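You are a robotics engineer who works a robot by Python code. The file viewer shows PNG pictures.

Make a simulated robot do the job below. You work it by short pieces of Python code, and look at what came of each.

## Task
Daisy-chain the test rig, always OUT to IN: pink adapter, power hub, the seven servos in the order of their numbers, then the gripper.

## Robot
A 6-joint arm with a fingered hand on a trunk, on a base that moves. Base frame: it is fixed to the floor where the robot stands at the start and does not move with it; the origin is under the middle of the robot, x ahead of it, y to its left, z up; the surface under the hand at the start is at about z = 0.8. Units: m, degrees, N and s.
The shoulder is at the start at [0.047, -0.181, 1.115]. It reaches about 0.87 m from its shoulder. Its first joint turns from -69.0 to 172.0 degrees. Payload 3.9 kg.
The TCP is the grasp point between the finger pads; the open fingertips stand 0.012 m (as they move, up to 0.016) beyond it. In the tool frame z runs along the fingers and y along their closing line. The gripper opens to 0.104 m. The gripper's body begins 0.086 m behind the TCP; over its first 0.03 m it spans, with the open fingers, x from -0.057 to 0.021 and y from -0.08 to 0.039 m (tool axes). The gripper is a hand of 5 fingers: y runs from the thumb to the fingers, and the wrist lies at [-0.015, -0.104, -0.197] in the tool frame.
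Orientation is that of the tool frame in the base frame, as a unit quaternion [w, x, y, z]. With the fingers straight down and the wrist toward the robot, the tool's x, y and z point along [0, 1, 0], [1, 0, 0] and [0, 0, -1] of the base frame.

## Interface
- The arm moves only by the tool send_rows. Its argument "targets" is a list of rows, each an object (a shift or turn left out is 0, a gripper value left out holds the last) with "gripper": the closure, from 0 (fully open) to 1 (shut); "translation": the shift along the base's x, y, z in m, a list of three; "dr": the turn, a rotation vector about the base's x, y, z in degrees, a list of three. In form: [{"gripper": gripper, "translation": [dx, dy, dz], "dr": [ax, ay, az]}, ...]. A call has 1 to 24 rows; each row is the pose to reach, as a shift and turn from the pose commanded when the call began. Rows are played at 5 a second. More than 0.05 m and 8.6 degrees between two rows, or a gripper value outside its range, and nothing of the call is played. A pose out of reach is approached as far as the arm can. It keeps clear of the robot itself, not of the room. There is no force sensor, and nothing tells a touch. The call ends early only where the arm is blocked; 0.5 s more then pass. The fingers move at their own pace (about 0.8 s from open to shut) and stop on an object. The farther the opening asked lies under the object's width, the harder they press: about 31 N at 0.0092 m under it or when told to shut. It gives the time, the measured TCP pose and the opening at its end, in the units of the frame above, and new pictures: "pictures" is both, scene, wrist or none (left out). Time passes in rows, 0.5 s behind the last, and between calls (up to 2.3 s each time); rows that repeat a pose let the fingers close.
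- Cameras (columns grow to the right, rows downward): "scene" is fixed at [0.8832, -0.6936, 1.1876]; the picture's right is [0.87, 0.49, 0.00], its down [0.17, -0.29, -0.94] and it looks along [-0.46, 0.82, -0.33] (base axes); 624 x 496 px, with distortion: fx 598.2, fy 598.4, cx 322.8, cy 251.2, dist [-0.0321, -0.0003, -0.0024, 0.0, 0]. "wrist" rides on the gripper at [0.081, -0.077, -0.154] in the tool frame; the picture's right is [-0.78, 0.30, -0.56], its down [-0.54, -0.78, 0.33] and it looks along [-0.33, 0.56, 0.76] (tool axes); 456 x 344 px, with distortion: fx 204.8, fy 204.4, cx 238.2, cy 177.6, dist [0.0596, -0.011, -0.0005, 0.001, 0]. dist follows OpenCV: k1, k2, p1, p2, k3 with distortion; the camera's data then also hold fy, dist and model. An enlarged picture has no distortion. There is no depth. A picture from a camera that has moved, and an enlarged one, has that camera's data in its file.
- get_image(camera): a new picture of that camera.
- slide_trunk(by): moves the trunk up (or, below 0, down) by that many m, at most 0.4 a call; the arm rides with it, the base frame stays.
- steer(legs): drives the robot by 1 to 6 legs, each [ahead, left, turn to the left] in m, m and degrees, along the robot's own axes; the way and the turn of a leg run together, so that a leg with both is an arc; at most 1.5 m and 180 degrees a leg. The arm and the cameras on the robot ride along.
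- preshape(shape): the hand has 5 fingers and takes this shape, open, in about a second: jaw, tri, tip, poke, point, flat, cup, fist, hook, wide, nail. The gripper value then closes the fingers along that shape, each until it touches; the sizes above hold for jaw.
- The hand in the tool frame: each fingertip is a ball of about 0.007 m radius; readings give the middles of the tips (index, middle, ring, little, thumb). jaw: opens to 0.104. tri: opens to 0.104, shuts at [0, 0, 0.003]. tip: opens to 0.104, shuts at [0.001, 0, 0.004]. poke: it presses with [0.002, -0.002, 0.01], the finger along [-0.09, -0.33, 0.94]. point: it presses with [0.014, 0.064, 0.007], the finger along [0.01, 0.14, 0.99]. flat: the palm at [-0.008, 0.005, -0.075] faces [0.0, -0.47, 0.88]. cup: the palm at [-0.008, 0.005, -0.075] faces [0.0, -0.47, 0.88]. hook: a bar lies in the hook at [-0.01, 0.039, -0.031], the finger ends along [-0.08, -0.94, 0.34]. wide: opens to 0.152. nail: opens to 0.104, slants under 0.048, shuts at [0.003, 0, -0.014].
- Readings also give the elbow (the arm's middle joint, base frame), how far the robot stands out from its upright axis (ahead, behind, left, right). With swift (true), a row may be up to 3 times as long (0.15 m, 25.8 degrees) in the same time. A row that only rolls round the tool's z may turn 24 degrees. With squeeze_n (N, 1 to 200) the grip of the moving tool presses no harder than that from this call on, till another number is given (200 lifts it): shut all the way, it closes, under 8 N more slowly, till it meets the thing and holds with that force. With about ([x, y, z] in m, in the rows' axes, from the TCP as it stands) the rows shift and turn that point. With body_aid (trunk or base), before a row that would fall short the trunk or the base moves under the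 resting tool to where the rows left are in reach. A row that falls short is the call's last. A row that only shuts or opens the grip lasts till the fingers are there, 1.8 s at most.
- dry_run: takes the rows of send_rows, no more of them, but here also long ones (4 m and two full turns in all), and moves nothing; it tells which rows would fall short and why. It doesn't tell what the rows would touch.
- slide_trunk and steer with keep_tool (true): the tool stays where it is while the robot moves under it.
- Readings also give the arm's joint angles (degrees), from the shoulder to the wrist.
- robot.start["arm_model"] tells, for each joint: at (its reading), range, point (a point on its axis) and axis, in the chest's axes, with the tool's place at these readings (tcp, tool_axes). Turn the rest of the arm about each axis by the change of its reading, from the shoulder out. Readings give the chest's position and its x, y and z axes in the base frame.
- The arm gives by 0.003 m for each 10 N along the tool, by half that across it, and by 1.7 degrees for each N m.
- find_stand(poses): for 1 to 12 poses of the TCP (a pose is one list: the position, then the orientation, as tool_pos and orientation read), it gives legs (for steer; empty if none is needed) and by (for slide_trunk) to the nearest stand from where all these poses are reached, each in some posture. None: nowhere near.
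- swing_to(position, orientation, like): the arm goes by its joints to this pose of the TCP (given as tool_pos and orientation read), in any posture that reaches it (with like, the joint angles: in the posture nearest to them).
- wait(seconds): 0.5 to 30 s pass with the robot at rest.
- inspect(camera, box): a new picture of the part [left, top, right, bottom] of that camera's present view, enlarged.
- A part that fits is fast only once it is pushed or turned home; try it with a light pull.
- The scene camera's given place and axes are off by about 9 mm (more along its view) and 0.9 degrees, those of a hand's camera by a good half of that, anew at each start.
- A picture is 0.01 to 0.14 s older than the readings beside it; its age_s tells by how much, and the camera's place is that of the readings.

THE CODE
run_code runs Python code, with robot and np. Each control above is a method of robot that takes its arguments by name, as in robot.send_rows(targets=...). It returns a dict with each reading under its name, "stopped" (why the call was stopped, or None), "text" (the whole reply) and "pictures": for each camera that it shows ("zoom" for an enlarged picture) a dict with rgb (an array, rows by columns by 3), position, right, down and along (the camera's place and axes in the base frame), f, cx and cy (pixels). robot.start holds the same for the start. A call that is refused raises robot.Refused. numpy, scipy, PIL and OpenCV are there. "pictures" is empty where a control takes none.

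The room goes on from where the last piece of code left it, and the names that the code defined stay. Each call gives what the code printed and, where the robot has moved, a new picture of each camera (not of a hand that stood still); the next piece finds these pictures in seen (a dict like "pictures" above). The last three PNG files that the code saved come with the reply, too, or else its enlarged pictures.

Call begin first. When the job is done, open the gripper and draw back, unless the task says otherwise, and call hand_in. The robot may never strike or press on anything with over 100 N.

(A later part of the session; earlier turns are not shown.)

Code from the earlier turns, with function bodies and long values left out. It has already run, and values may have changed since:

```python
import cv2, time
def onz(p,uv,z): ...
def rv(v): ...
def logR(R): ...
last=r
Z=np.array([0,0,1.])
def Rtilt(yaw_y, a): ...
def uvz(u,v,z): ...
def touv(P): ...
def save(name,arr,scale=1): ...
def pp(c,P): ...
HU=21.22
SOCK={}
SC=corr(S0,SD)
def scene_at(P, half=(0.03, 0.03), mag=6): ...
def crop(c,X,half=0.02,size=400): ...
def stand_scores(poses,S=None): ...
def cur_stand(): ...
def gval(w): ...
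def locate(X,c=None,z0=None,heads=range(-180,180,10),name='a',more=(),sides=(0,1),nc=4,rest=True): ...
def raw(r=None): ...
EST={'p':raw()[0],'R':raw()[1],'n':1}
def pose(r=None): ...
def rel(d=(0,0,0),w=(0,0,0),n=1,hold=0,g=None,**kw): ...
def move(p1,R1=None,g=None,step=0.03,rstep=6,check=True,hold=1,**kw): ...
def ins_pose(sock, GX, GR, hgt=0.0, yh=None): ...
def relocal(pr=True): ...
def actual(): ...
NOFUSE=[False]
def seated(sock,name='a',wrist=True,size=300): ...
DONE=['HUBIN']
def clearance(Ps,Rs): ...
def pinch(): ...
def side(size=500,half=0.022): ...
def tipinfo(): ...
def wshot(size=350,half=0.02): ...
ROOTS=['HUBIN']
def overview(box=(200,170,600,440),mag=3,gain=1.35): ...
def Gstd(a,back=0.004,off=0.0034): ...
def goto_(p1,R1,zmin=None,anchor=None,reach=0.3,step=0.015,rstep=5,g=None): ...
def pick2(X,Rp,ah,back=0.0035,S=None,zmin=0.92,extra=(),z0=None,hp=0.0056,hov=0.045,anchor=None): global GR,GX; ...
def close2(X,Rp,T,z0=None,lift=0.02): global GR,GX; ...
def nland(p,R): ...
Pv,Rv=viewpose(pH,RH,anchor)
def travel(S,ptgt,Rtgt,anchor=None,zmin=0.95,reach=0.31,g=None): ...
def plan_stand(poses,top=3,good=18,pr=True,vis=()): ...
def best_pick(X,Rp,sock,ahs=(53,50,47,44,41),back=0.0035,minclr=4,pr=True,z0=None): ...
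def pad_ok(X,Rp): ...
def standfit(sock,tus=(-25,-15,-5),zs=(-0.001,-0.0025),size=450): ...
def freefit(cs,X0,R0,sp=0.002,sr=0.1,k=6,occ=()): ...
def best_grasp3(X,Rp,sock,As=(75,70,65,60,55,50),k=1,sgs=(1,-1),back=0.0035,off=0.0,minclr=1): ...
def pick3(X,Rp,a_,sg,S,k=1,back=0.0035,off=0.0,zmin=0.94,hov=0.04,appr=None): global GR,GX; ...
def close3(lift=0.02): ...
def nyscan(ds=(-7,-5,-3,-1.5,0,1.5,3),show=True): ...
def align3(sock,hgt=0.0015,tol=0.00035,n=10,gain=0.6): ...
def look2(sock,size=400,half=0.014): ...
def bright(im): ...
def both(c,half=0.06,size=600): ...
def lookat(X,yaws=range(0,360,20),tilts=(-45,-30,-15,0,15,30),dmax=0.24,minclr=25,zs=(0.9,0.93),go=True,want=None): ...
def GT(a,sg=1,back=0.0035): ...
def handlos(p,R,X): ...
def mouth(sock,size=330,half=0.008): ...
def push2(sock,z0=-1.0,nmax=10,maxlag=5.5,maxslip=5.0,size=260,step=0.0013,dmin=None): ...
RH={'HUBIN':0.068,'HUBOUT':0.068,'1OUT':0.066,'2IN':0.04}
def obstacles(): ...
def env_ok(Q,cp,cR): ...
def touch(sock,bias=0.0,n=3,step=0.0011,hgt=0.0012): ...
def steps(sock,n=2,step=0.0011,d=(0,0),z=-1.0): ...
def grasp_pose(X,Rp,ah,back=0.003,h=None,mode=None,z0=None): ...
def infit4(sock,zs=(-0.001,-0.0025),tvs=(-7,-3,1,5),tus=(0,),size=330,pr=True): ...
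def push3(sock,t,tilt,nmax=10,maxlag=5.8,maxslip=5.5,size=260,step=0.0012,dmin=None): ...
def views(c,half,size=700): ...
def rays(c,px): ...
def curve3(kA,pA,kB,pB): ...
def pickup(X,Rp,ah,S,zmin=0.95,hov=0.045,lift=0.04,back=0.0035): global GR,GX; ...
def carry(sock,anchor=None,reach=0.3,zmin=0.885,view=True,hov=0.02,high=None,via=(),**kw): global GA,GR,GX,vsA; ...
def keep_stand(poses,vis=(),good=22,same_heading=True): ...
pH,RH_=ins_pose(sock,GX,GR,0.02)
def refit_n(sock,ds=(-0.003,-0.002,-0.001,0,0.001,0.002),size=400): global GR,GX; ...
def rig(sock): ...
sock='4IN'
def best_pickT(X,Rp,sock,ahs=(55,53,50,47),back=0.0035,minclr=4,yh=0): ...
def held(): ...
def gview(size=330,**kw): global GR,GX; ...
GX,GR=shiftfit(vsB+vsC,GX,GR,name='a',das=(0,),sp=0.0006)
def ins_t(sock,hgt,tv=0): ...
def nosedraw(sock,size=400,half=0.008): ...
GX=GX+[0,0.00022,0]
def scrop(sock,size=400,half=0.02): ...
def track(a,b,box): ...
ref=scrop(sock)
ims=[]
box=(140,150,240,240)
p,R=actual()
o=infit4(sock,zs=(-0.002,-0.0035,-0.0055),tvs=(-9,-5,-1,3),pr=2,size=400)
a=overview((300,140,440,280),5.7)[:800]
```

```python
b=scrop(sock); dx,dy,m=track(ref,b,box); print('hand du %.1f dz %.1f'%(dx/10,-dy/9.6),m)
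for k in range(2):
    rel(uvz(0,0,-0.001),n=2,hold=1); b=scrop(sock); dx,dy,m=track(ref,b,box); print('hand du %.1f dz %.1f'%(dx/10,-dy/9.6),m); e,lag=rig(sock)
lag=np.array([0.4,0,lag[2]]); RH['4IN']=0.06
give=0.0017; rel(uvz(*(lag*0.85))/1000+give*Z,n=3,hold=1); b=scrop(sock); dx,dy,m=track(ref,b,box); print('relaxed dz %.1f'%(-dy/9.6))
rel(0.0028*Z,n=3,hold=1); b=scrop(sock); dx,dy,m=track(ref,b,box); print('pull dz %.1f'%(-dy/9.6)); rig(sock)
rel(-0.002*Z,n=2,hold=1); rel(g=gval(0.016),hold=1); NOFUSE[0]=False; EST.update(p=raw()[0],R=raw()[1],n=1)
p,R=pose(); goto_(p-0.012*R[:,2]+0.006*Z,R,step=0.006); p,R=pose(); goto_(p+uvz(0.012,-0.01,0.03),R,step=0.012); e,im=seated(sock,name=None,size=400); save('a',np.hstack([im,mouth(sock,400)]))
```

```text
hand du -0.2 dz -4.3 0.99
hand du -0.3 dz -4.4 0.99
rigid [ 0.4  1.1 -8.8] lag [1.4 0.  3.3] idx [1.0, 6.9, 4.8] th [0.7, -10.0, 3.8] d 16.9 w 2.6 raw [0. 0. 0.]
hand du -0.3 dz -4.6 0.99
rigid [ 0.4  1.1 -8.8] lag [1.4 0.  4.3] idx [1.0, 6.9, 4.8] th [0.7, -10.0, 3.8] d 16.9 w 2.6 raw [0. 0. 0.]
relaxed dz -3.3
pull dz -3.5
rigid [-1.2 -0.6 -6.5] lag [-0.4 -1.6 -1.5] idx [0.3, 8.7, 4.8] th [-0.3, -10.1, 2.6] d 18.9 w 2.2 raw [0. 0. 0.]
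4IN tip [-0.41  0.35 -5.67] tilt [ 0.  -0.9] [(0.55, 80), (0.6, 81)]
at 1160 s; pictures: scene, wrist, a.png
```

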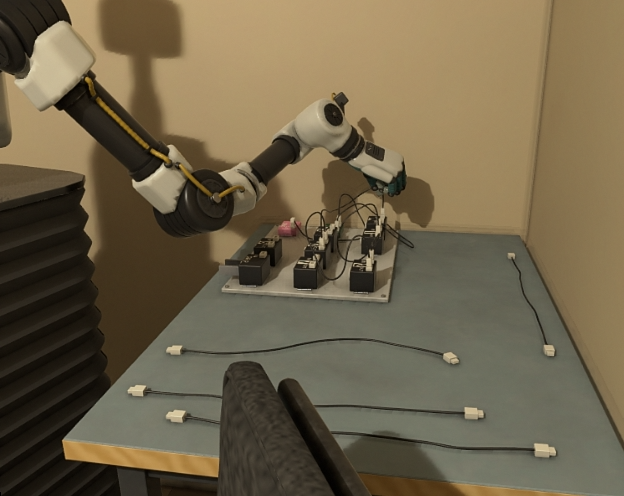

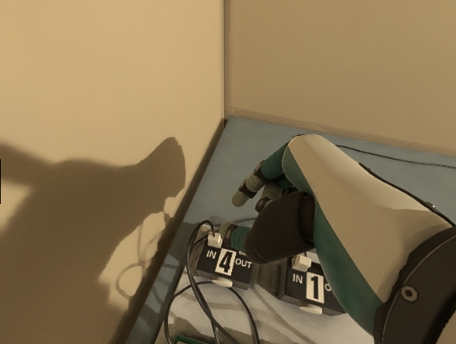

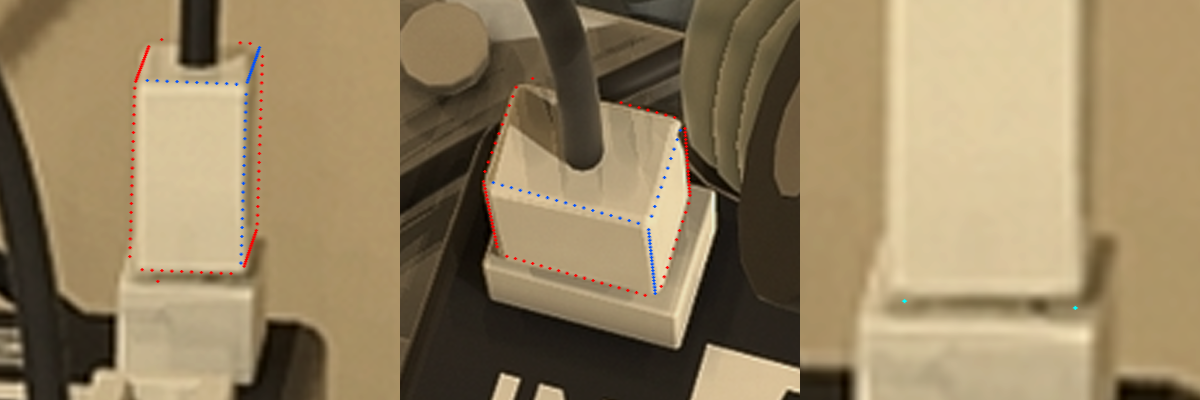

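```python
DONE.append('4IN'); ROOTS.append('4IN')
p,R=pose(); goto_(p+uvz(0.03,-0.01,0.05),R)
for s_ in ('4OUT','5IN','5OUT','6IN','6OUT','7IN','7OUT','GIN'):
    for nm,G,yh in (('W+',Gstd(48),90),('W-',Gstd(48),270),('T-v',GT(53),0),('T+v',GT(53),180)):
        P,R=ins_pose(s_,*G,-0.007,yh=yh); cl=clearance([P],[R]); S,sc,Qs=plan_stand([(P,R),(P+0.05*Z,R)],1,good=20,pr=False,vis=(0,)); print(s_,nm,cl[:2],S.round(2).tolist(),round(sc),'land',nland(P,R))
```

```text
4OUT W+ (6.5, '4INplug') [-0.02, -0.17, 95.0, 0.1] 28 land 16
4OUT W- (-31.4, 'lwall') [-0.12, -0.22, 95.0, 0.1] -99 land 12
4OUT T-v (-7.3, '1INplug') [-0.12, -0.22, 95.0, 0.1] 34 land 6
4OUT T+v (-61.6, 'lwall') [-0.12, -0.22, 95.0, 0.1] -99 land 17
5IN W+ (5.4, '1OUTroot') [-0.12, -0.22, 95.0, 0.1] 26 land 16
5IN W- (16.9, '5OUT') [-0.16, -0.22, 95.0, 0.1] 0 land 23
5IN T-v (-5.6, '3INroot') [-0.16, -0.26, 95.0, 0.1] 31 land 16
5IN T+v (-7.8, 'HUBOUTroot') [-0.12, -0.22, 95.0, 0.1] -99 land 19
5OUT W+ (-7.0, '1OUTroot') [-0.12, -0.22, 95.0, 0.1] 29 land 18
5OUT W- (15.7, '5IN') [-0.16, -0.22, 85.0, 0.1] 3 land 20
5OUT T-v (-7.8, '3INroot') [-0.12, -0.22, 95.0, 0.1] 17 land 22
5OUT T+v (13.5, '5IN') [-0.04, -0.03, 115.0, 0.2] 10 land 21
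6IN W+ (-7.0, '3INroot') [-0.12, -0.22, 95.0, 0.2] 25 land 20
6IN W- (16.9, '6OUT') [-0.16, -0.31, 95.0, 0.2] -19 land 17
6IN T-v (13.5, '6OUT') [-0.16, -0.36, 105.0, 0.1] 21 land 23
6IN T+v (21.4, '6IN') [-0.02, -0.08, 115.0, 0.2] 12 land 13
6OUT W+ (-7.0, '3OUTroot') [-0.16, -0.22, 85.0, 0.1] 26 land 18
6OUT W- (15.7, '6IN') [-0.08, -0.36, 95.0, 0.2] -12 land 16
6OUT T-v (6.7, 'GIN') [-0.16, -0.31, 105.0, 0.2] 19 land 24
6OUT T+v (13.5, '6IN') [-0.02, -0.12, 115.0, 0.2] 14 land 12
7IN W+ (-1.6, '2INroot') [-0.12, -0.22, 85.0, 0.1] 23 land 21
7IN W- (15.9, 'GIN') [-0.16, -0.36, 85.0, 0.1] 2 land 8
7IN T-v (13.5, '7OUT') [-0.12, -0.26, 85.0, 0.2] 21 land 18
7IN T+v (-7.8, '3OUTroot') [-0.04, -0.17, 115.0, 0.2] 9 land 10
7OUT W+ (-4.9, '2OUTroot') [-0.16, -0.22, 85.0, 0.1] 23 land 18
7OUT W- (15.7, '7IN') [-0.16, -0.36, 65.0, 0.1] -6 land 6
7OUT T-v (20.5, '7') [-0.16, -0.22, 75.0, 0.2] 20 land 18
7OUT T+v (-6.5, '3OUTroot') [-0.02, -0.22, 115.0, 0.2] 12 land 10
GIN W+ (8.9, '7') [-0.12, -0.22, 85.0, 0.2] 25 land 15
GIN W- (19.0, 'G') [-0.16, -0.26, 115.0, 0.0] -21 land 14
GIN T-v (17.0, 'G') [-0.16, -0.36, 105.0, 0.2] 18 land 18
GIN T+v (6.7, '6OUT') [-0.02, -0.17, 115.0, 0.2] 12 land 7
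at 1161 s; pictures: scene, wrist
```

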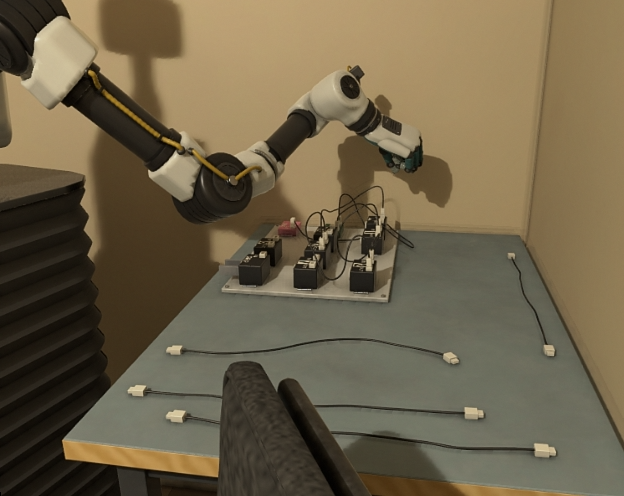

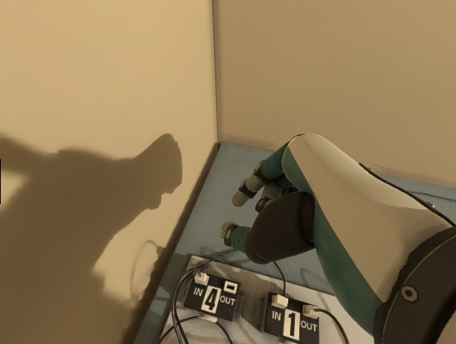

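```python
c=uvz(0.43,0.15,0.88); P,R=uvz(0.53,0.17,0.99),Rtilt(HU+70,-10); goto_(P,R,zmin=0.95); relocal(); kS,kW=views(c,0.12,750); save('a',np.hstack([bright(kS['rgb']),bright(kW['rgb'])]))
```

```text
reloc [ 0.1  0.2 -0.3] 12 0.09
at 1165 s; pictures: scene, wrist, a.png
```

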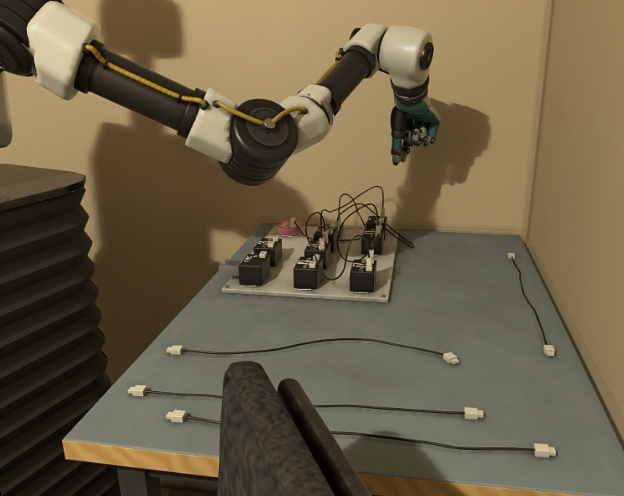

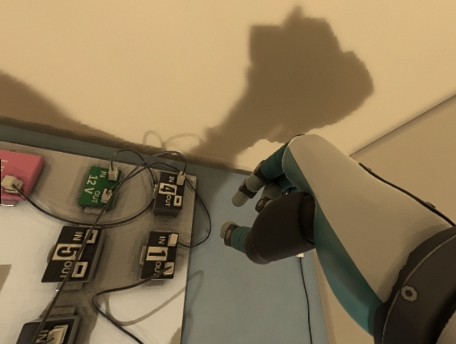

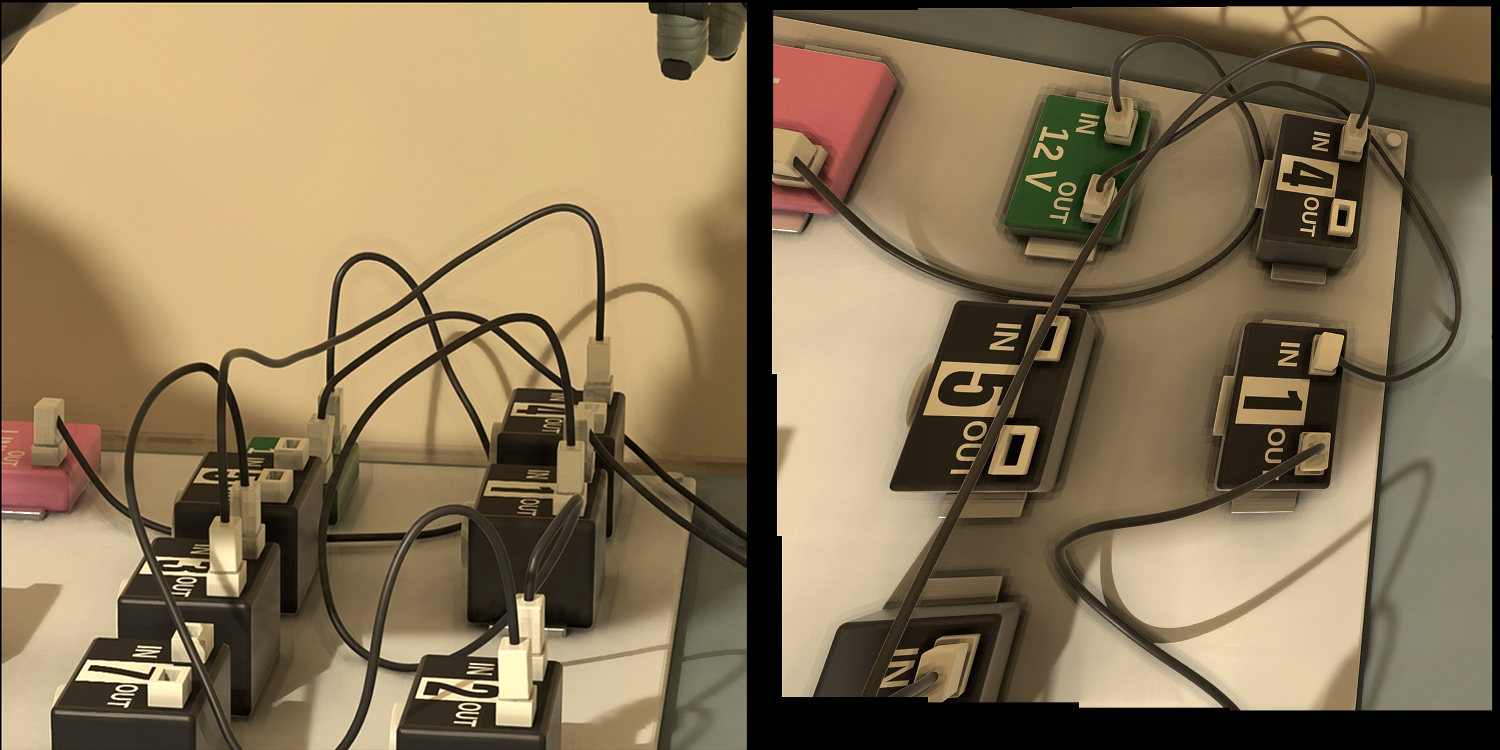

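```python
pB=np.array([(865,695),(900,625),(940,535),(985,440),(1030,350),(1080,262),(1130,185),(1180,125),(1230,80),(1280,52),(1320,43),(1360,58)])-[750,0]
C=curve3(kS,[(250,356),(270,361),(300,355),(340,338),(380,315),(420,285),(460,258),(500,234),(540,213)],kW,pB); print(C.round(3))
pB=np.array([(1320,450),(1270,480),(1210,507),(1150,520),(1090,528),(1060,548),(1075,585),(1130,635),(1200,685)])-[750,0]
C3=curve3(kS,[(560,350),(530,318),(490,325),(440,352),(390,385),(350,430),(330,490),(324,560),(335,630)],kW,pB); print(C3.round(3)); save('a',kW['rgb'][::8,::8])
```

```text
[[0.398 0.097 0.899 0.043]
 [0.4   0.125 0.89  0.091]
 [0.404 0.16  0.883 0.139]
 [0.412 0.197 0.879 0.137]
 [0.422 0.225 0.88  0.041]
 [0.433 0.245 0.886 0.089]
 [0.446 0.259 0.893 0.176]
 [0.458 0.269 0.9   0.109]
 [0.472 0.271 0.907 0.155]]
[[0.491 0.128 0.897 0.068]
 [0.481 0.122 0.908 0.128]
 [0.47  0.116 0.907 0.156]
 [0.455 0.111 0.899 0.012]
 [0.443 0.085 0.895 0.028]
 [0.43  0.094 0.878 0.022]
 [0.423 0.1   0.856 0.048]
 [0.421 0.097 0.834 0.035]
 [0.424 0.105 0.809 0.023]]
at 1165 s; pictures: a.png
```

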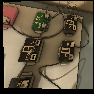

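```python
R=Rtilt(HU+0,0); Pc=uvz(0.408,0.18,0.881); P=Pc+0.001*Z; P2=uvz(0.44,0.18,0.875); P3=uvz(0.441,0.18,0.836)
print([clearance([x],[R]) for x in (P,P2,P3)],[round(stand_scores([(x,R)],cur_stand()[None])[0][0]) for x in (P+0.06*Z,P,P2,P3)])
goto_(P+0.06*Z,R,zmin=0.94,g=gval(0.02)); relocal(); move(P,R,step=0.012); a=wshot(330); rel(g=1.0,squeeze_n=3); rel(hold=2); print(tipinfo())
move(P2,R,step=0.01); b=wshot(330); move(P3,R,step=0.01); c_=wshot(330); save('a',np.hstack([a,b,c_,overview((300,170,410,280),3)[:330]]))
```

```text
[(37.6, '5IN', 4), (29.5, '5IN', 4), (-1.8, '1', 0)] [-99, -99, -99, -99]
reloc [ 0.8 -0.4  0.7] 12 0.11
idx [1.9, 4.7, 4.5] th [-0.2, -5.8, 4.9] d 10.7 w 0.0
Traceback (most recent call last):
  File "code310", line 4, in <module>
    move(P2,R,step=0.01); b=wshot(330); move(P3,R,step=0.01); c_=wshot(330); save('a',np.hstack([a,b,c_,overview((300,170,410,280),3)[:330]]))
                                        ~~~~^^^^^^^^^^^^^^^^
  File "code51", line 49, in move
    return play([p0+a*(p1-p0) for a in s],[rv(w*a)@R0 for a in s],g,hold,**kw)
  File "code99", line 24, in play
    if c[0]<min(minc,c0[0]-0.3): raise RuntimeError('clearance %s'%(c,))
                                 ^^^^^^^^^^^^^^^^^^^^^^^^^^^^^^^^^^^^^^^
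RuntimeError: clearance (-1.8, '1', 0)
at 1173 s; pictures: scene, wrist, 5595_zoom.png, 5597_zoom.png, 5601_zoom.png
```

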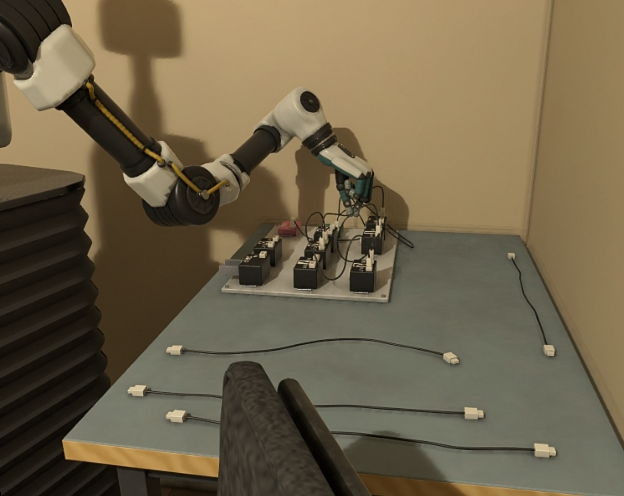

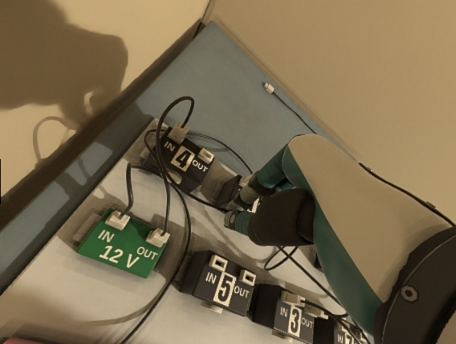

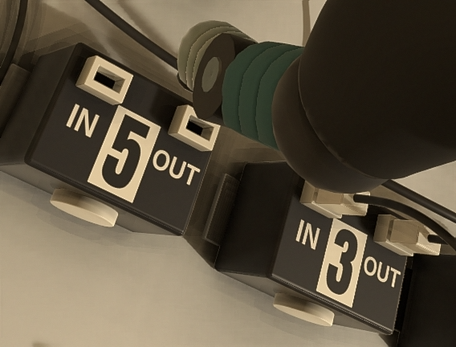

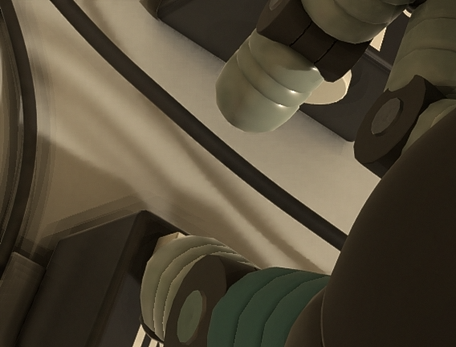

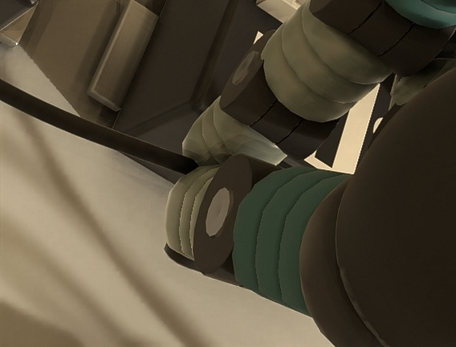

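```python
print(touv(np.array(last['elbow'])).round(3)); P3=uvz(0.436,0.186,0.836); print(clearance([P3],[R]))
keep_stand([(P3,R)],good=15); print(touv(np.array(last['elbow'])).round(3),tipinfo())
move(P3,R,step=0.01); c_=wshot(400); rel(g=gval(0.012),hold=2,squeeze_n=7); d_=wshot(400); move(P3+0.09*Z,R,step=0.015); save('a',np.hstack([c_,d_,overview((300,165,410,285),3.4)[:400]]))
```

```text
[ 0.185 -0.082  0.962]
(0.5, '5', 4)
[-0.08  -0.312 95.     0.1  ] 22 cur -99
stand [-0.083 -0.31  94.8    0.1  ]
reloc [ 1.  -0.7  0.1] 13 0.14
[ 0.191 -0.104  1.01 ] idx [1.9, 4.7, 4.5] th [-0.2, -5.8, 4.9] d 10.7 w 0.0
at 1181 s; pictures: scene, wrist, a.png
```

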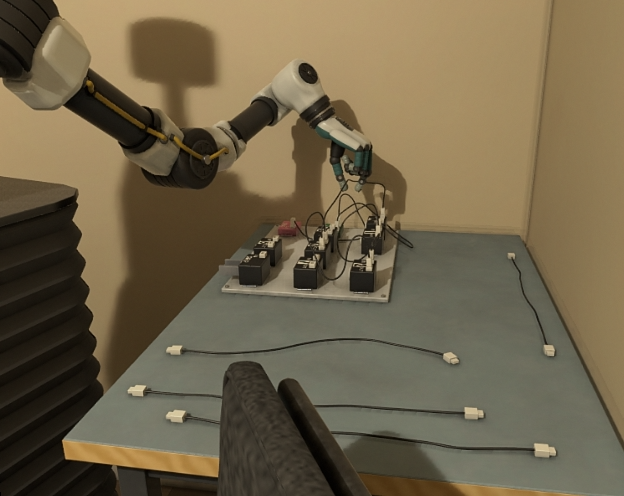

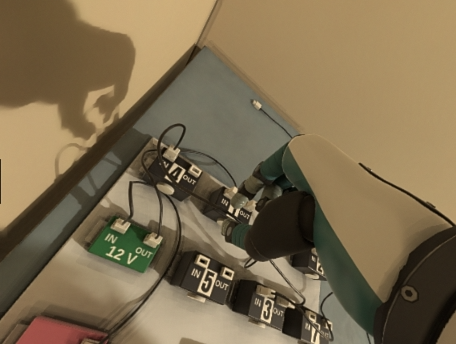

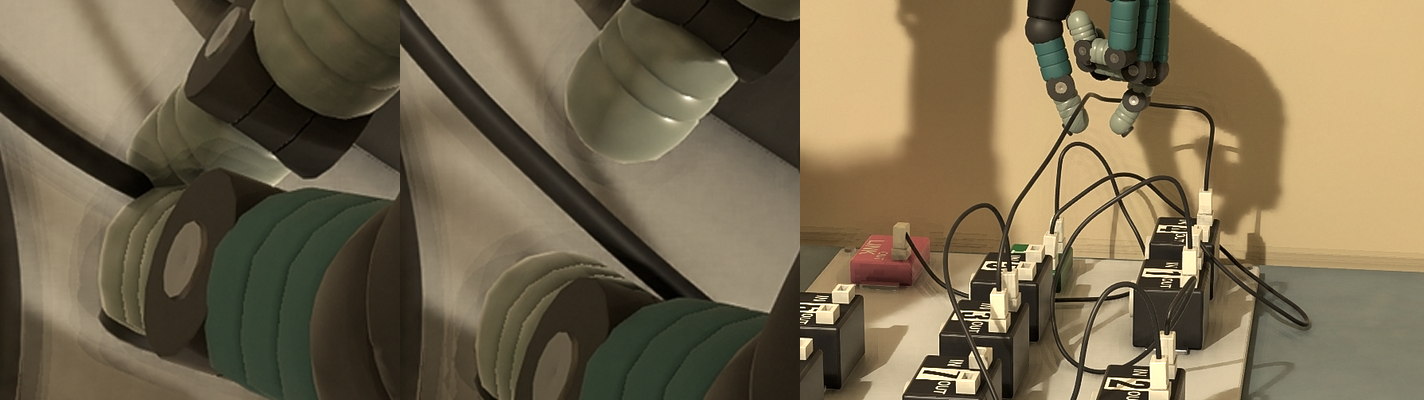

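```python
move(P3+0.05*Z,R,step=0.015); rel(g=gval(0.05),hold=2); a=overview((300,165,410,285),4); move(P3+0.11*Z,R,step=0.012); save('a',np.hstack([a,overview((300,165,410,285),4)]))
```

```text
at 1185 s; pictures: scene, wrist, a.png
```

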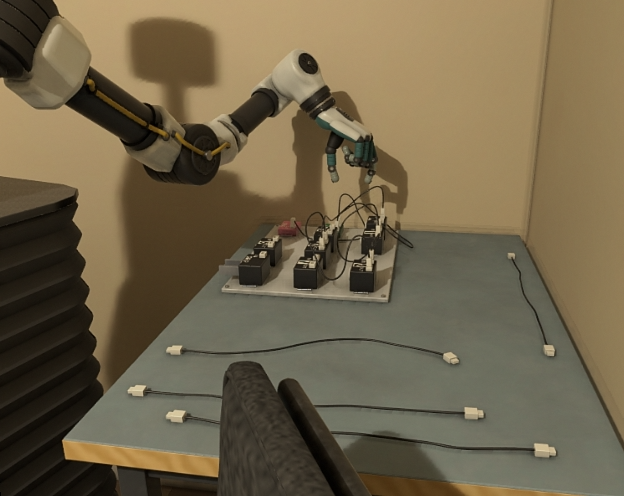

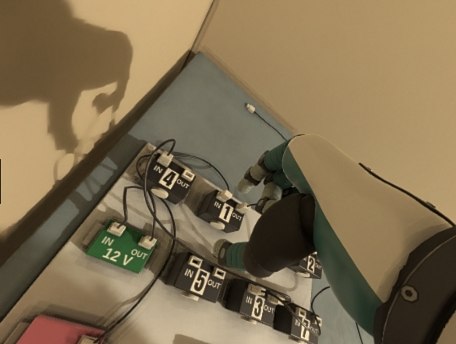

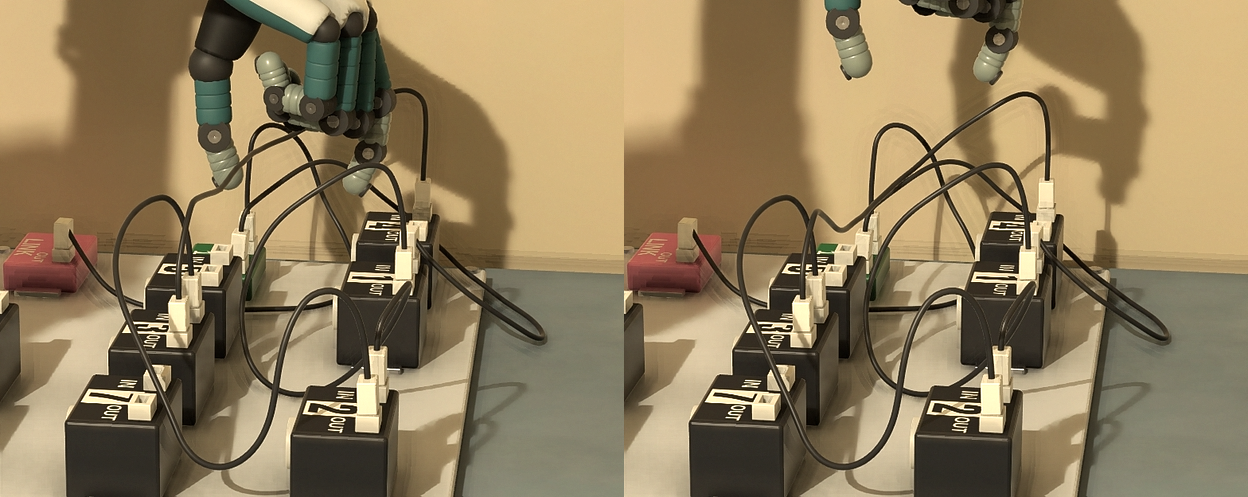

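```python
def cable_px(c,P3s):
    im=bright(c['rgb']).copy()
    for x,y in pp(c,np.array(P3s)): cv2.circle(im,(int(x),int(y)),3,(0,255,255),-1)
    return im
goto_(uvz(0.50,0.17,0.99),Rtilt(HU+50,-10),zmin=0.94,g=gval(0.02)); relocal(); kS,kW=views(uvz(0.43,0.15,0.88),0.12,750); save('a',np.hstack([bright(kS['rgb']),bright(kW['rgb'])]))
```

```text
reloc [ 1.4  0.9 -0.1] 13 0.1
at 1188 s; pictures: scene, wrist, a.png
```

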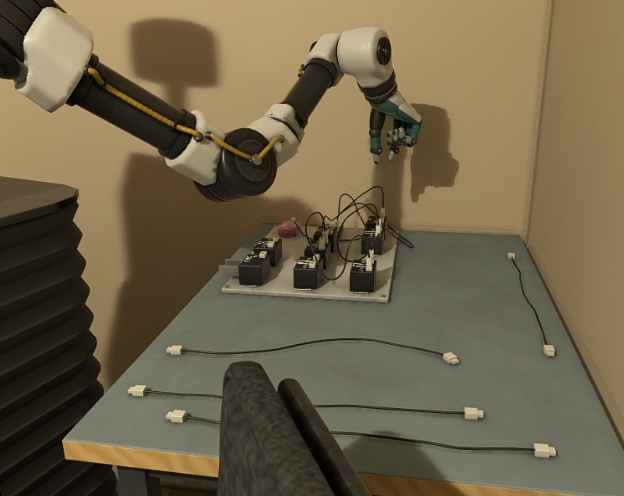

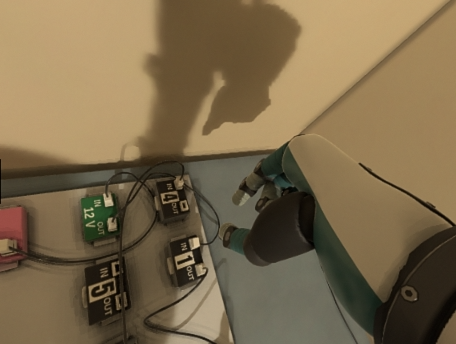

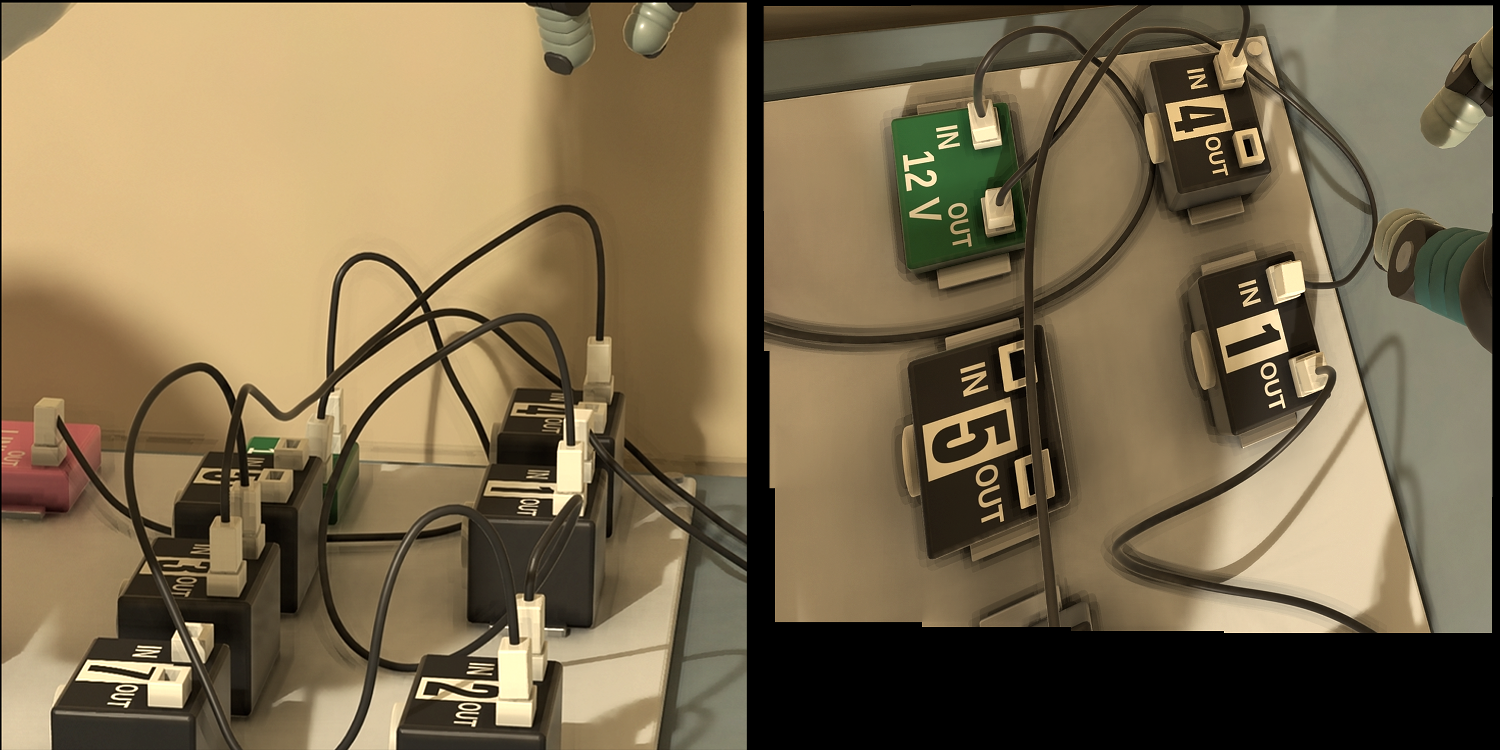

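```python
pB=np.array([(1054,620),(1046,540),(1038,450),(1031,360),(1029,280),(1032,210),(1045,145),(1070,90),(1105,40)])-[750,0]
C=curve3(kS,[(262,398),(275,412),(290,414),(305,406),(322,390),(345,367),(380,335)],kW,pB); print(C.round(3))
Pc=uvz(*[np.interp(0.195,C[:,1],C[:,i]) for i in range(3)]); print(touv(Pc))
R=Rtilt(HU+0,8); P=Pc+0.001*Z; P2=uvz(0.434,0.197,0.86); P3=uvz(0.434,0.198,0.819); P4=uvz(0.43,0.198,0.832)
print([clearance([x],[R]) for x in (P,P2,P3,P4)],[round(stand_scores([(x,R)],cur_stand()[None])[0][0]) for x in (P+0.06*Z,P,P2,P3)]); save('a',kW['rgb'][::8,::8])
```

```text
[[0.402 0.097 0.886 0.02 ]
 [0.402 0.119 0.875 0.027]
 [0.404 0.142 0.868 0.031]
 [0.405 0.166 0.864 0.048]
 [0.408 0.188 0.864 0.07 ]
 [0.412 0.212 0.865 0.102]
 [0.421 0.237 0.87  0.031]]
[0.4088 0.195  0.8641]
[(21.1, 'HUBOUTroot', 4), (13.9, 'HUBOUTroot', 4), (0.7, 'HUBOUTroot', 7), (8.0, '4', 0)] [20, 14, 5, -8]
at 1188 s; pictures: a.png
```

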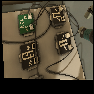

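```python
R=Rtilt(HU+0,0); print([clearance([x],[R]) for x in (P,P2,P3,P4)])
S,sc,Qs=plan_stand([(x,R) for x in (P+0.06*Z,P,P3)],2,good=14)
travel(S,P+0.07*Z,R,g=gval(0.02)); goto_(P+0.07*Z,R,zmin=0.93,g=gval(0.02)); relocal(); move(P,R,step=0.012); a=wshot(330); rel(g=1.0,squeeze_n=3); rel(hold=2); print(tipinfo())
move(P2,R,step=0.01); move(P3,R,step=0.01,minc=-3); b=wshot(330); robot.wait(seconds=1.0); move(P4,R,step=0.01); rel(g=gval(0.05),hold=2,squeeze_n=7); c_=wshot(330); move(P4+0.03*Z,R,step=0.01); save('a',np.hstack([a,b,c_,overview((300,170,410,280),3)[:330]]))
```

```text
[(22.7, 'HUBOUTroot', 4), (15.8, 'HUBOUTroot', 4), (1.3, '1', 10), (9.1, '4', 0)]
feasible 58 current 13
   [-0.083 -0.31  94.8    0.1  ] 13 [[52, 0, 57, -36, -94, 67], [51, 2, 38, -35, -77, 77]]
   [-0.08  -0.312 95.     0.1  ] 13 [[52, -1, 57, -36, -94, 67], [52, 2, 38, -35, -77, 77]]
reloc [ 1.2 -0.7  1. ] 15 0.13
idx [0.8, 5.5, 4.9] th [-0.1, -7.2, 3.6] d 12.8 w 0.0
at 1202 s; pictures: scene, wrist, a.png
```

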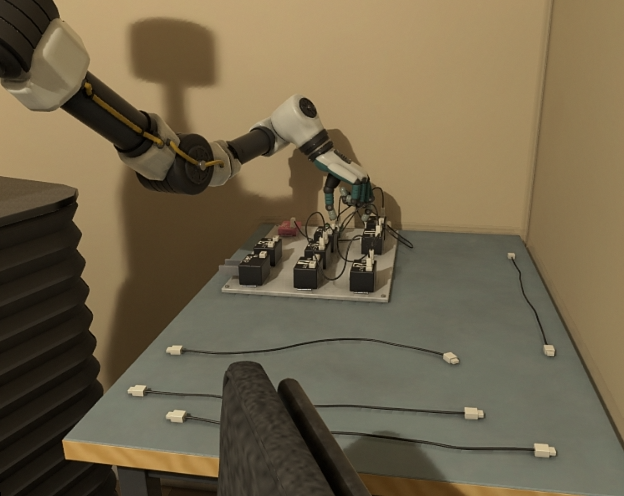

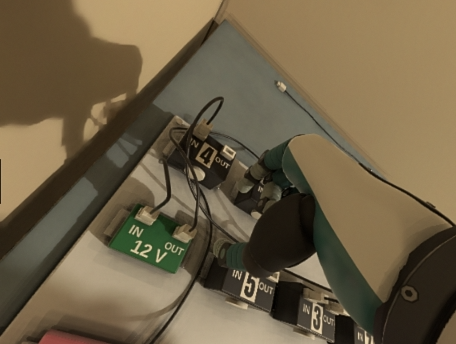

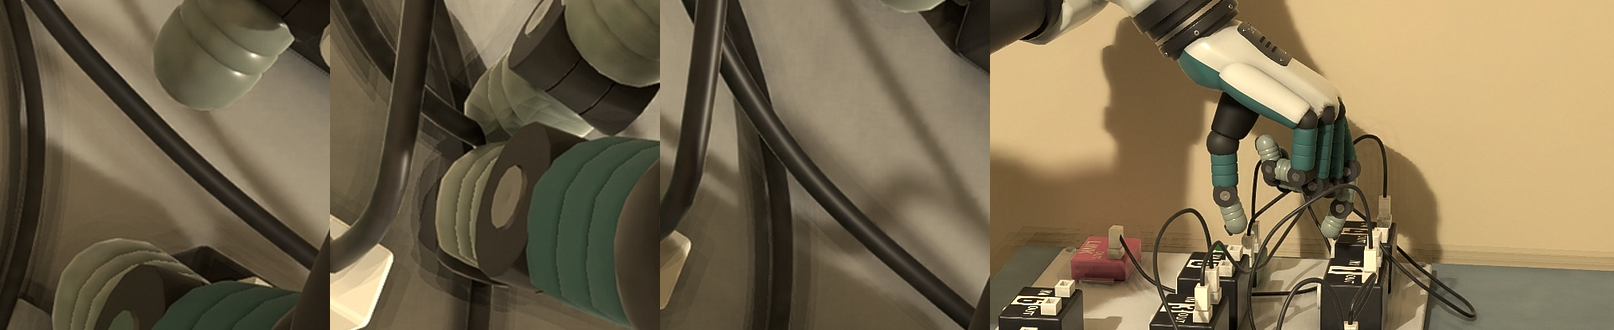

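```python
move(P4+0.1*Z,R,step=0.015); goto_(uvz(0.50,0.17,0.99),Rtilt(HU+50,-10),zmin=0.93,g=gval(0.02)); relocal(); kS,kW=views(uvz(0.43,0.15,0.86),0.11,600); save('a',np.hstack([bright(kS['rgb']),bright(kW['rgb'])]))
c=onz(SC,[(549.5,350)],0.8045)[0]; X,Rp=locate(c,heads=range(-120,-50,10),sides=(0,),name=None)
for s_ in ('5IN','4OUT'): print(s_); best_pick(X,Rp,s_,ahs=(55,53))
best_pick(X,Rp,None,ahs=(55,53))
```

```text
reloc [ 0.8 -0.4 -0.1] 13 0.08
plug [ 0.7526 -0.2223  0.8047] head -90.2 up [0.01 0.01 1.  ] score 1.17 iou 0.91 next [(1.13, 0, -90), (1.12, 0, -90), (0.39, 0, -117)]
5IN
55 (7.3, 'bwall', 1) [ -0.045  -0.218 105.      0.1  ] 11 [[-4, 56, 51, 3, -83, 49], [-1, 66, 92, 106, -53, -6]]
4OUT
55 (7.3, 'bwall', 1) [-0.015 -0.218 95.     0.1  ] 22 [[12, 44, 53, -16, -86, 40], [47, 33, 50, 72, -85, -23]]
55 (7.3, 'bwall', 1) [-0.015 -0.218 95.     0.1  ] 22 [[12, 44, 53, -16, -86, 40]]
at 1206 s; pictures: scene, wrist, a.png
```

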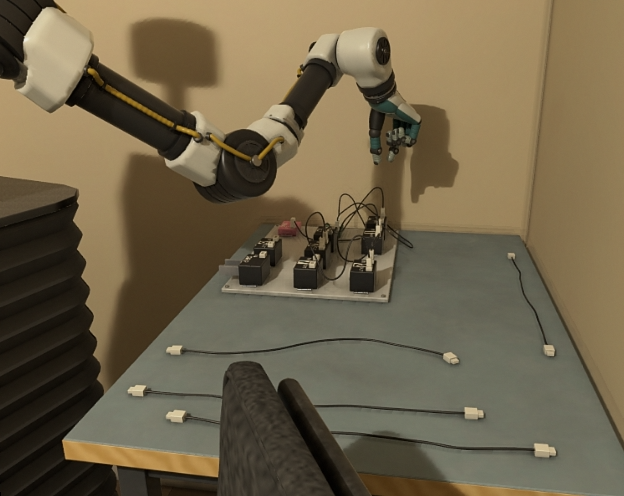

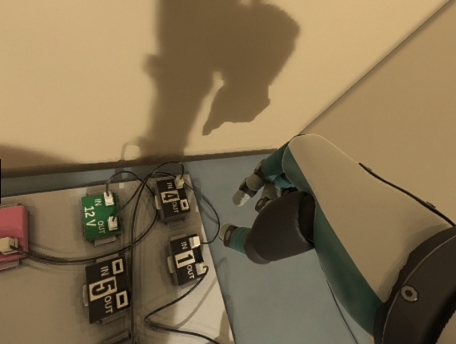

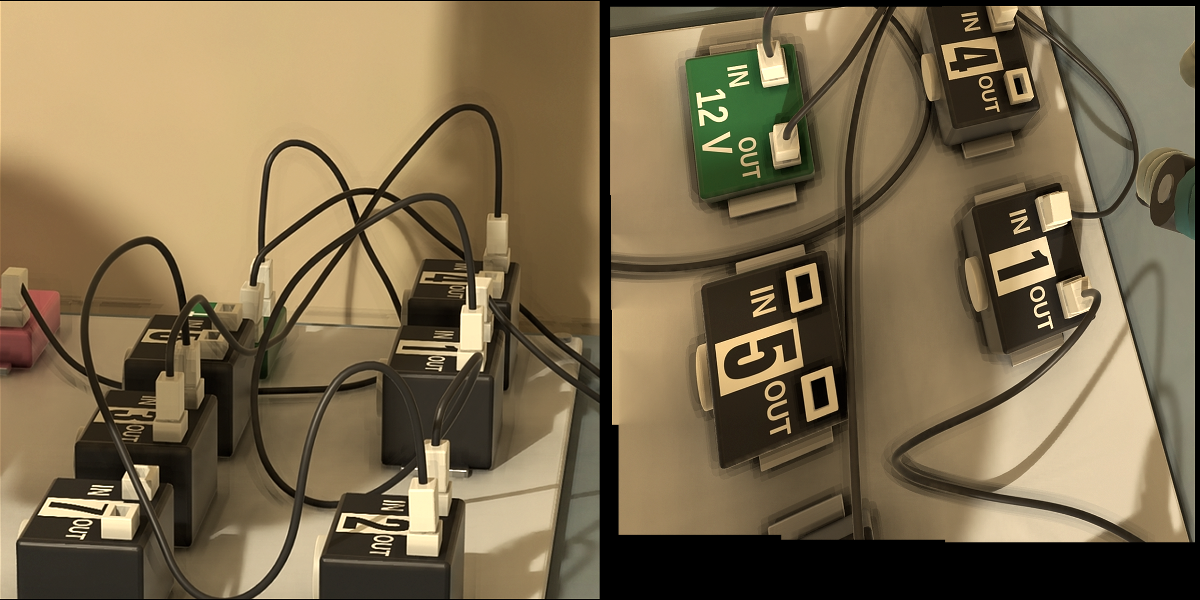

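```python
RH['3OUT']=0.045; sock='5IN'; ah,S=best_pick(X,Rp,None,ahs=(54,))
def pickup(X,Rp,ah,S,zmin=0.95,hov=0.045,lift=0.04,back=0.004):
    global GX,GR
    im,T=pick2(X,Rp,ah,back,S=S,zmin=zmin,hov=hov); ok=pad_ok(X,Rp); ims=[im,side(350,0.03)]
    if ok:
        close2(X,Rp,False)
        if held(): rel(lift*Z,n=4,hold=1); print(tipinfo()); ims+=[side(350),wshot(350)]
    save('a',np.hstack(ims)); return ok and held()
print(pickup(X,Rp,ah,S))
```

```text
54 (7.3, 'bwall', 1) [-0.08  -0.265 95.     0.   ] 19 [[35, 49, 44, -20, -85, 28]]
clr (6.3, 'bwall', 1)
ride [ 0.68 -0.06  1.11] -> [ 0.68 -0.01  0.97]
stand [-0.079 -0.267 94.7    0.   ]
hand corr [0.1 0.2 0.7] [(67, 69)]
hand corr [-0.7  0.2  1. ] [(64, 74)]
hand corr [-0.2  0.4  1.3] [(61, 69)]
final off [-0.2  0.8  1.4]
PC in plug [-4.8  0.8  2.9]
idx [1.2, 10.5, 4.8] th [-0.8, -12.1, 2.7] d 22.8 w 2.1
idx [1.2, 10.5, 4.8] th [-0.3, -13.2, 2.6] d 23.8 w 4.6
in hand [ 0.5 -1.2  9.3] W a 53.4 n.y 0.0 roll -0.0 pinch in plug [-4.8  1.2  3.3] 
idx [1.2, 10.5, 4.8] th [-0.3, -13.2, 2.6] d 23.8 w 5.0
True
at 1224 s; pictures: scene, wrist, a.png
```

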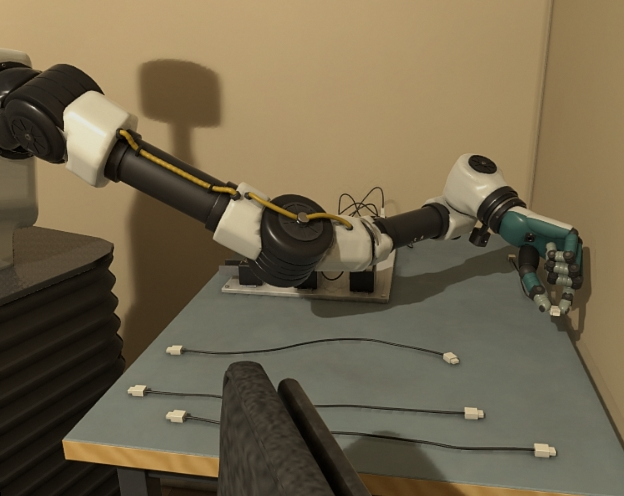

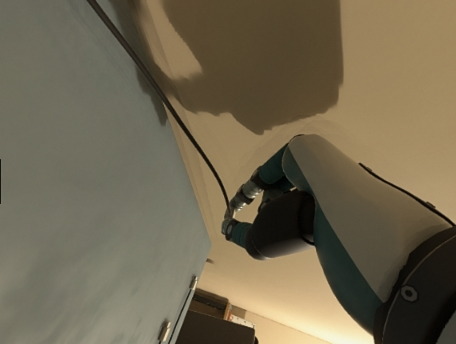

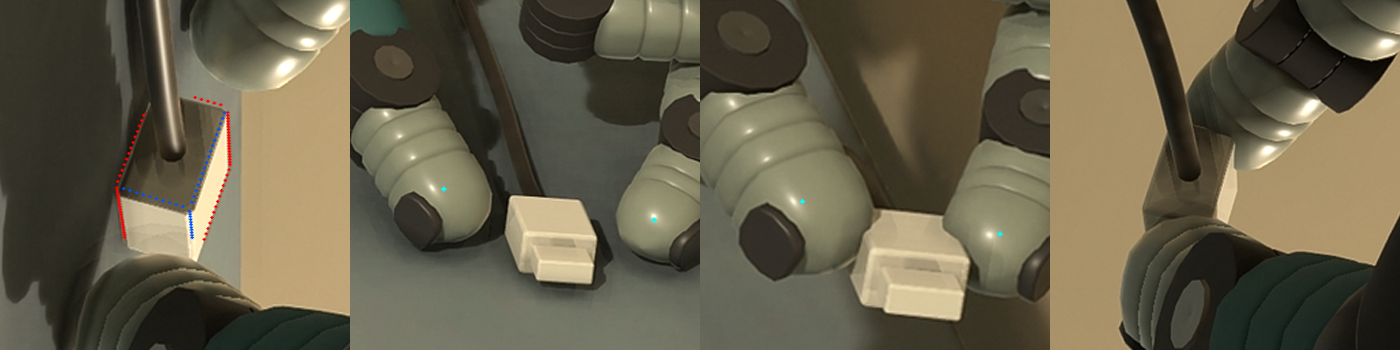

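```python
goto_(uvz(0.66,-0.15,0.92),Rtilt(HU+10,30),zmin=0.86); print(tipinfo())
Pv,Rv=uvz(0.575,0.06,0.91),Rtilt(HU+30,5); pH,RH_=ins_pose(sock,GX,GR,0.02); print(nland(Pv,Rv),clearance([Pv],[Rv]))
keep_stand([ins_pose(sock,GX,GR,-0.006),(np.r_[pH[:2],0.96],RH_),(Pv,Rv),(uvz(0.55,0.1,0.96),Rtilt(HU+55,-15))],vis=(0,),good=18); print(tipinfo())
goto_(Pv,Rv,zmin=0.9); ims=gview(); save('a',np.hstack(ims))
```

```text
Traceback (most recent call last):
  File "code318", line 1, in <module>
    goto_(uvz(0.66,-0.15,0.92),Rtilt(HU+10,30),zmin=0.86); print(tipinfo())
    ~~~~~^^^^^^^^^^^^^^^^^^^^^^^^^^^^^^^^^^^^^^^^^^^^^^^^
  File "code168", line 13, in goto_
    return jmove(p1,R1,zmin=zmin,step=step,rstep=rstep,g=g,cost_fn=tether(anchor,reach))
  File "code38", line 22, in jmove
    qa=np.array(last['joint angles']); q1=ik_here(p1,R1) if q1 is None else q1; p0,R0=pose(); cp,cR=chest()
                                          ~~~~~~~^^^^^^^
  File "code36", line 12, in ik_here
    if sc[i]<=0: raise RuntimeError('no IK: %s %s'%(Q[i].round(),sc))
                 ^^^^^^^^^^^^^^^^^^^^^^^^^^^^^^^^^^^^^^^^^^^^^^^^^^^^
RuntimeError: no IK: [   3.   87.    0.  109.   45. -108.   64.] [-99. -99. -99. -99.]
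at 1224 s; pictures: none, as the robot has not moved
```

```python
p,R=pose(); goto_(p+uvz(-0.025,0.02,0.03),R); print(tipinfo())
Pv,Rv=uvz(0.575,0.06,0.91),Rtilt(HU+30,5); pH,RH_=ins_pose(sock,GX,GR,0.02); print(nland(Pv,Rv),clearance([Pv],[Rv]))
keep_stand([(uvz(0.66,-0.1,0.92),Rtilt(HU+12,30)),(Pv,Rv)],good=18); print(tipinfo())
goto_(uvz(0.66,-0.1,0.92),Rtilt(HU+12,30),zmin=0.88); goto_(Pv,Rv,zmin=0.9); ims=gview(); save('a',np.hstack(ims))
```

```text
idx [1.2, 10.5, 4.8] th [-0.3, -13.2, 2.6] d 23.8 w 5.0
3 (84.3, '2INroot', 4)
[-0.015 -0.218 95.     0.2  ] 23 cur 7
stand [-0.014 -0.215 95.1    0.142]
reloc failed 0
idx [1.2, 10.5, 4.8] th [-0.3, -13.2, 2.6] d 23.8 w 3.5
reloc [ 0.9  1.1 -1.3] 3 0.13
in hand [ 0.8 -2.6  9. ] W a 52.8 n.y 0.1 roll 1.0 pinch in plug [-4.3  2.5  3.4] [(0.69, 100), (0.59, 42)]
in hand [ 0.8 -2.6  9. ] W a 52.7 n.y 0.1 roll 1.1 pinch in plug [-4.3  2.5  3.5] [(0.69, 99), (0.59, 42)]
at 1237 s; pictures: scene, wrist, a.png
```

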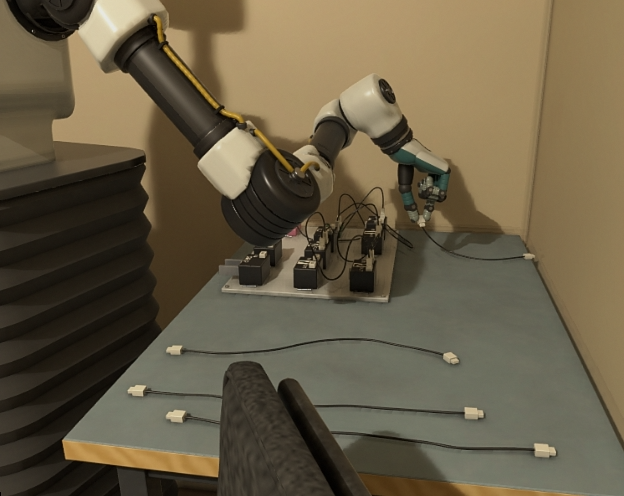

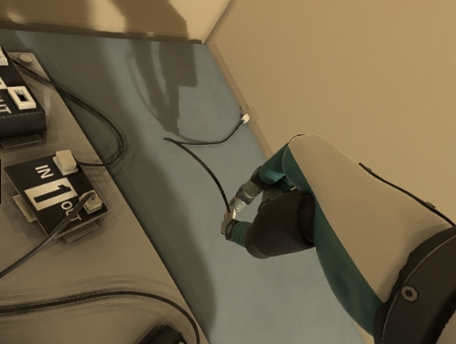

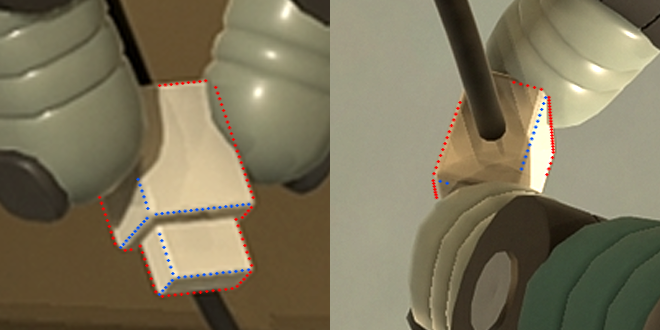

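```python
pH,RH_=ins_pose(sock,GX,GR,0.02); p,R=pose(); w=logR(RH_@R.T)
keep_stand([ins_pose(sock,GX,GR,-0.006),(np.r_[pH[:2],0.95],RH_),(np.r_[p[:2],0.955],rv(w/3)@R)],vis=(0,),good=20); print(tipinfo())
carry(sock,None,0.3,0.88,view=False,high=0.955); save('a',overview((270,150,540,300),4))
```

```text
[-0.045 -0.265 95.     0.2  ] 24 cur -99
stand [-0.044 -0.267 94.8    0.198]
reloc [1.6 0.2 0.4] 3 0.19
idx [1.2, 10.5, 4.8] th [0.0, -11.8, 2.6] d 22.4 w 4.3
clr (4.6, '1OUTroot', 21)
reloc [ 0.2 -0.4  0.5] 9 0.06
idx [1.2, 10.5, 4.8] th [0.0, -11.8, 2.6] d 22.4 w 5.6
tip-sock [1.71 0.04 8.01] tilt [2.6 0.3] yaw 2.0 [(0.57, 42), (0.58, 35)] loc 9 | vs rigid [ 1.2 -0.   0.8] tips d 22.4 roll 5.9 ny -2.7
in hand [ 0.8 -2.6  8. ] W a 50.1 n.y 0.3 roll 3.2 pinch in plug [-3.4  2.5  3.1] 
tip-sock [0.79 0.41 4.11] tilt [0.1 0.3] yaw 0.9 [(0.55, 41), (0.6, 35)] loc 7 | vs rigid [ 0.1 -0.1  0. ] tips d 22.4 roll 6.0 ny -2.7
in hand [ 0.8 -2.7  7.9] W a 50.0 n.y 0.3 roll 3.8 pinch in plug [-3.3  2.5  3.1]
at 1251 s; pictures: scene, wrist, b.png, a.png
```

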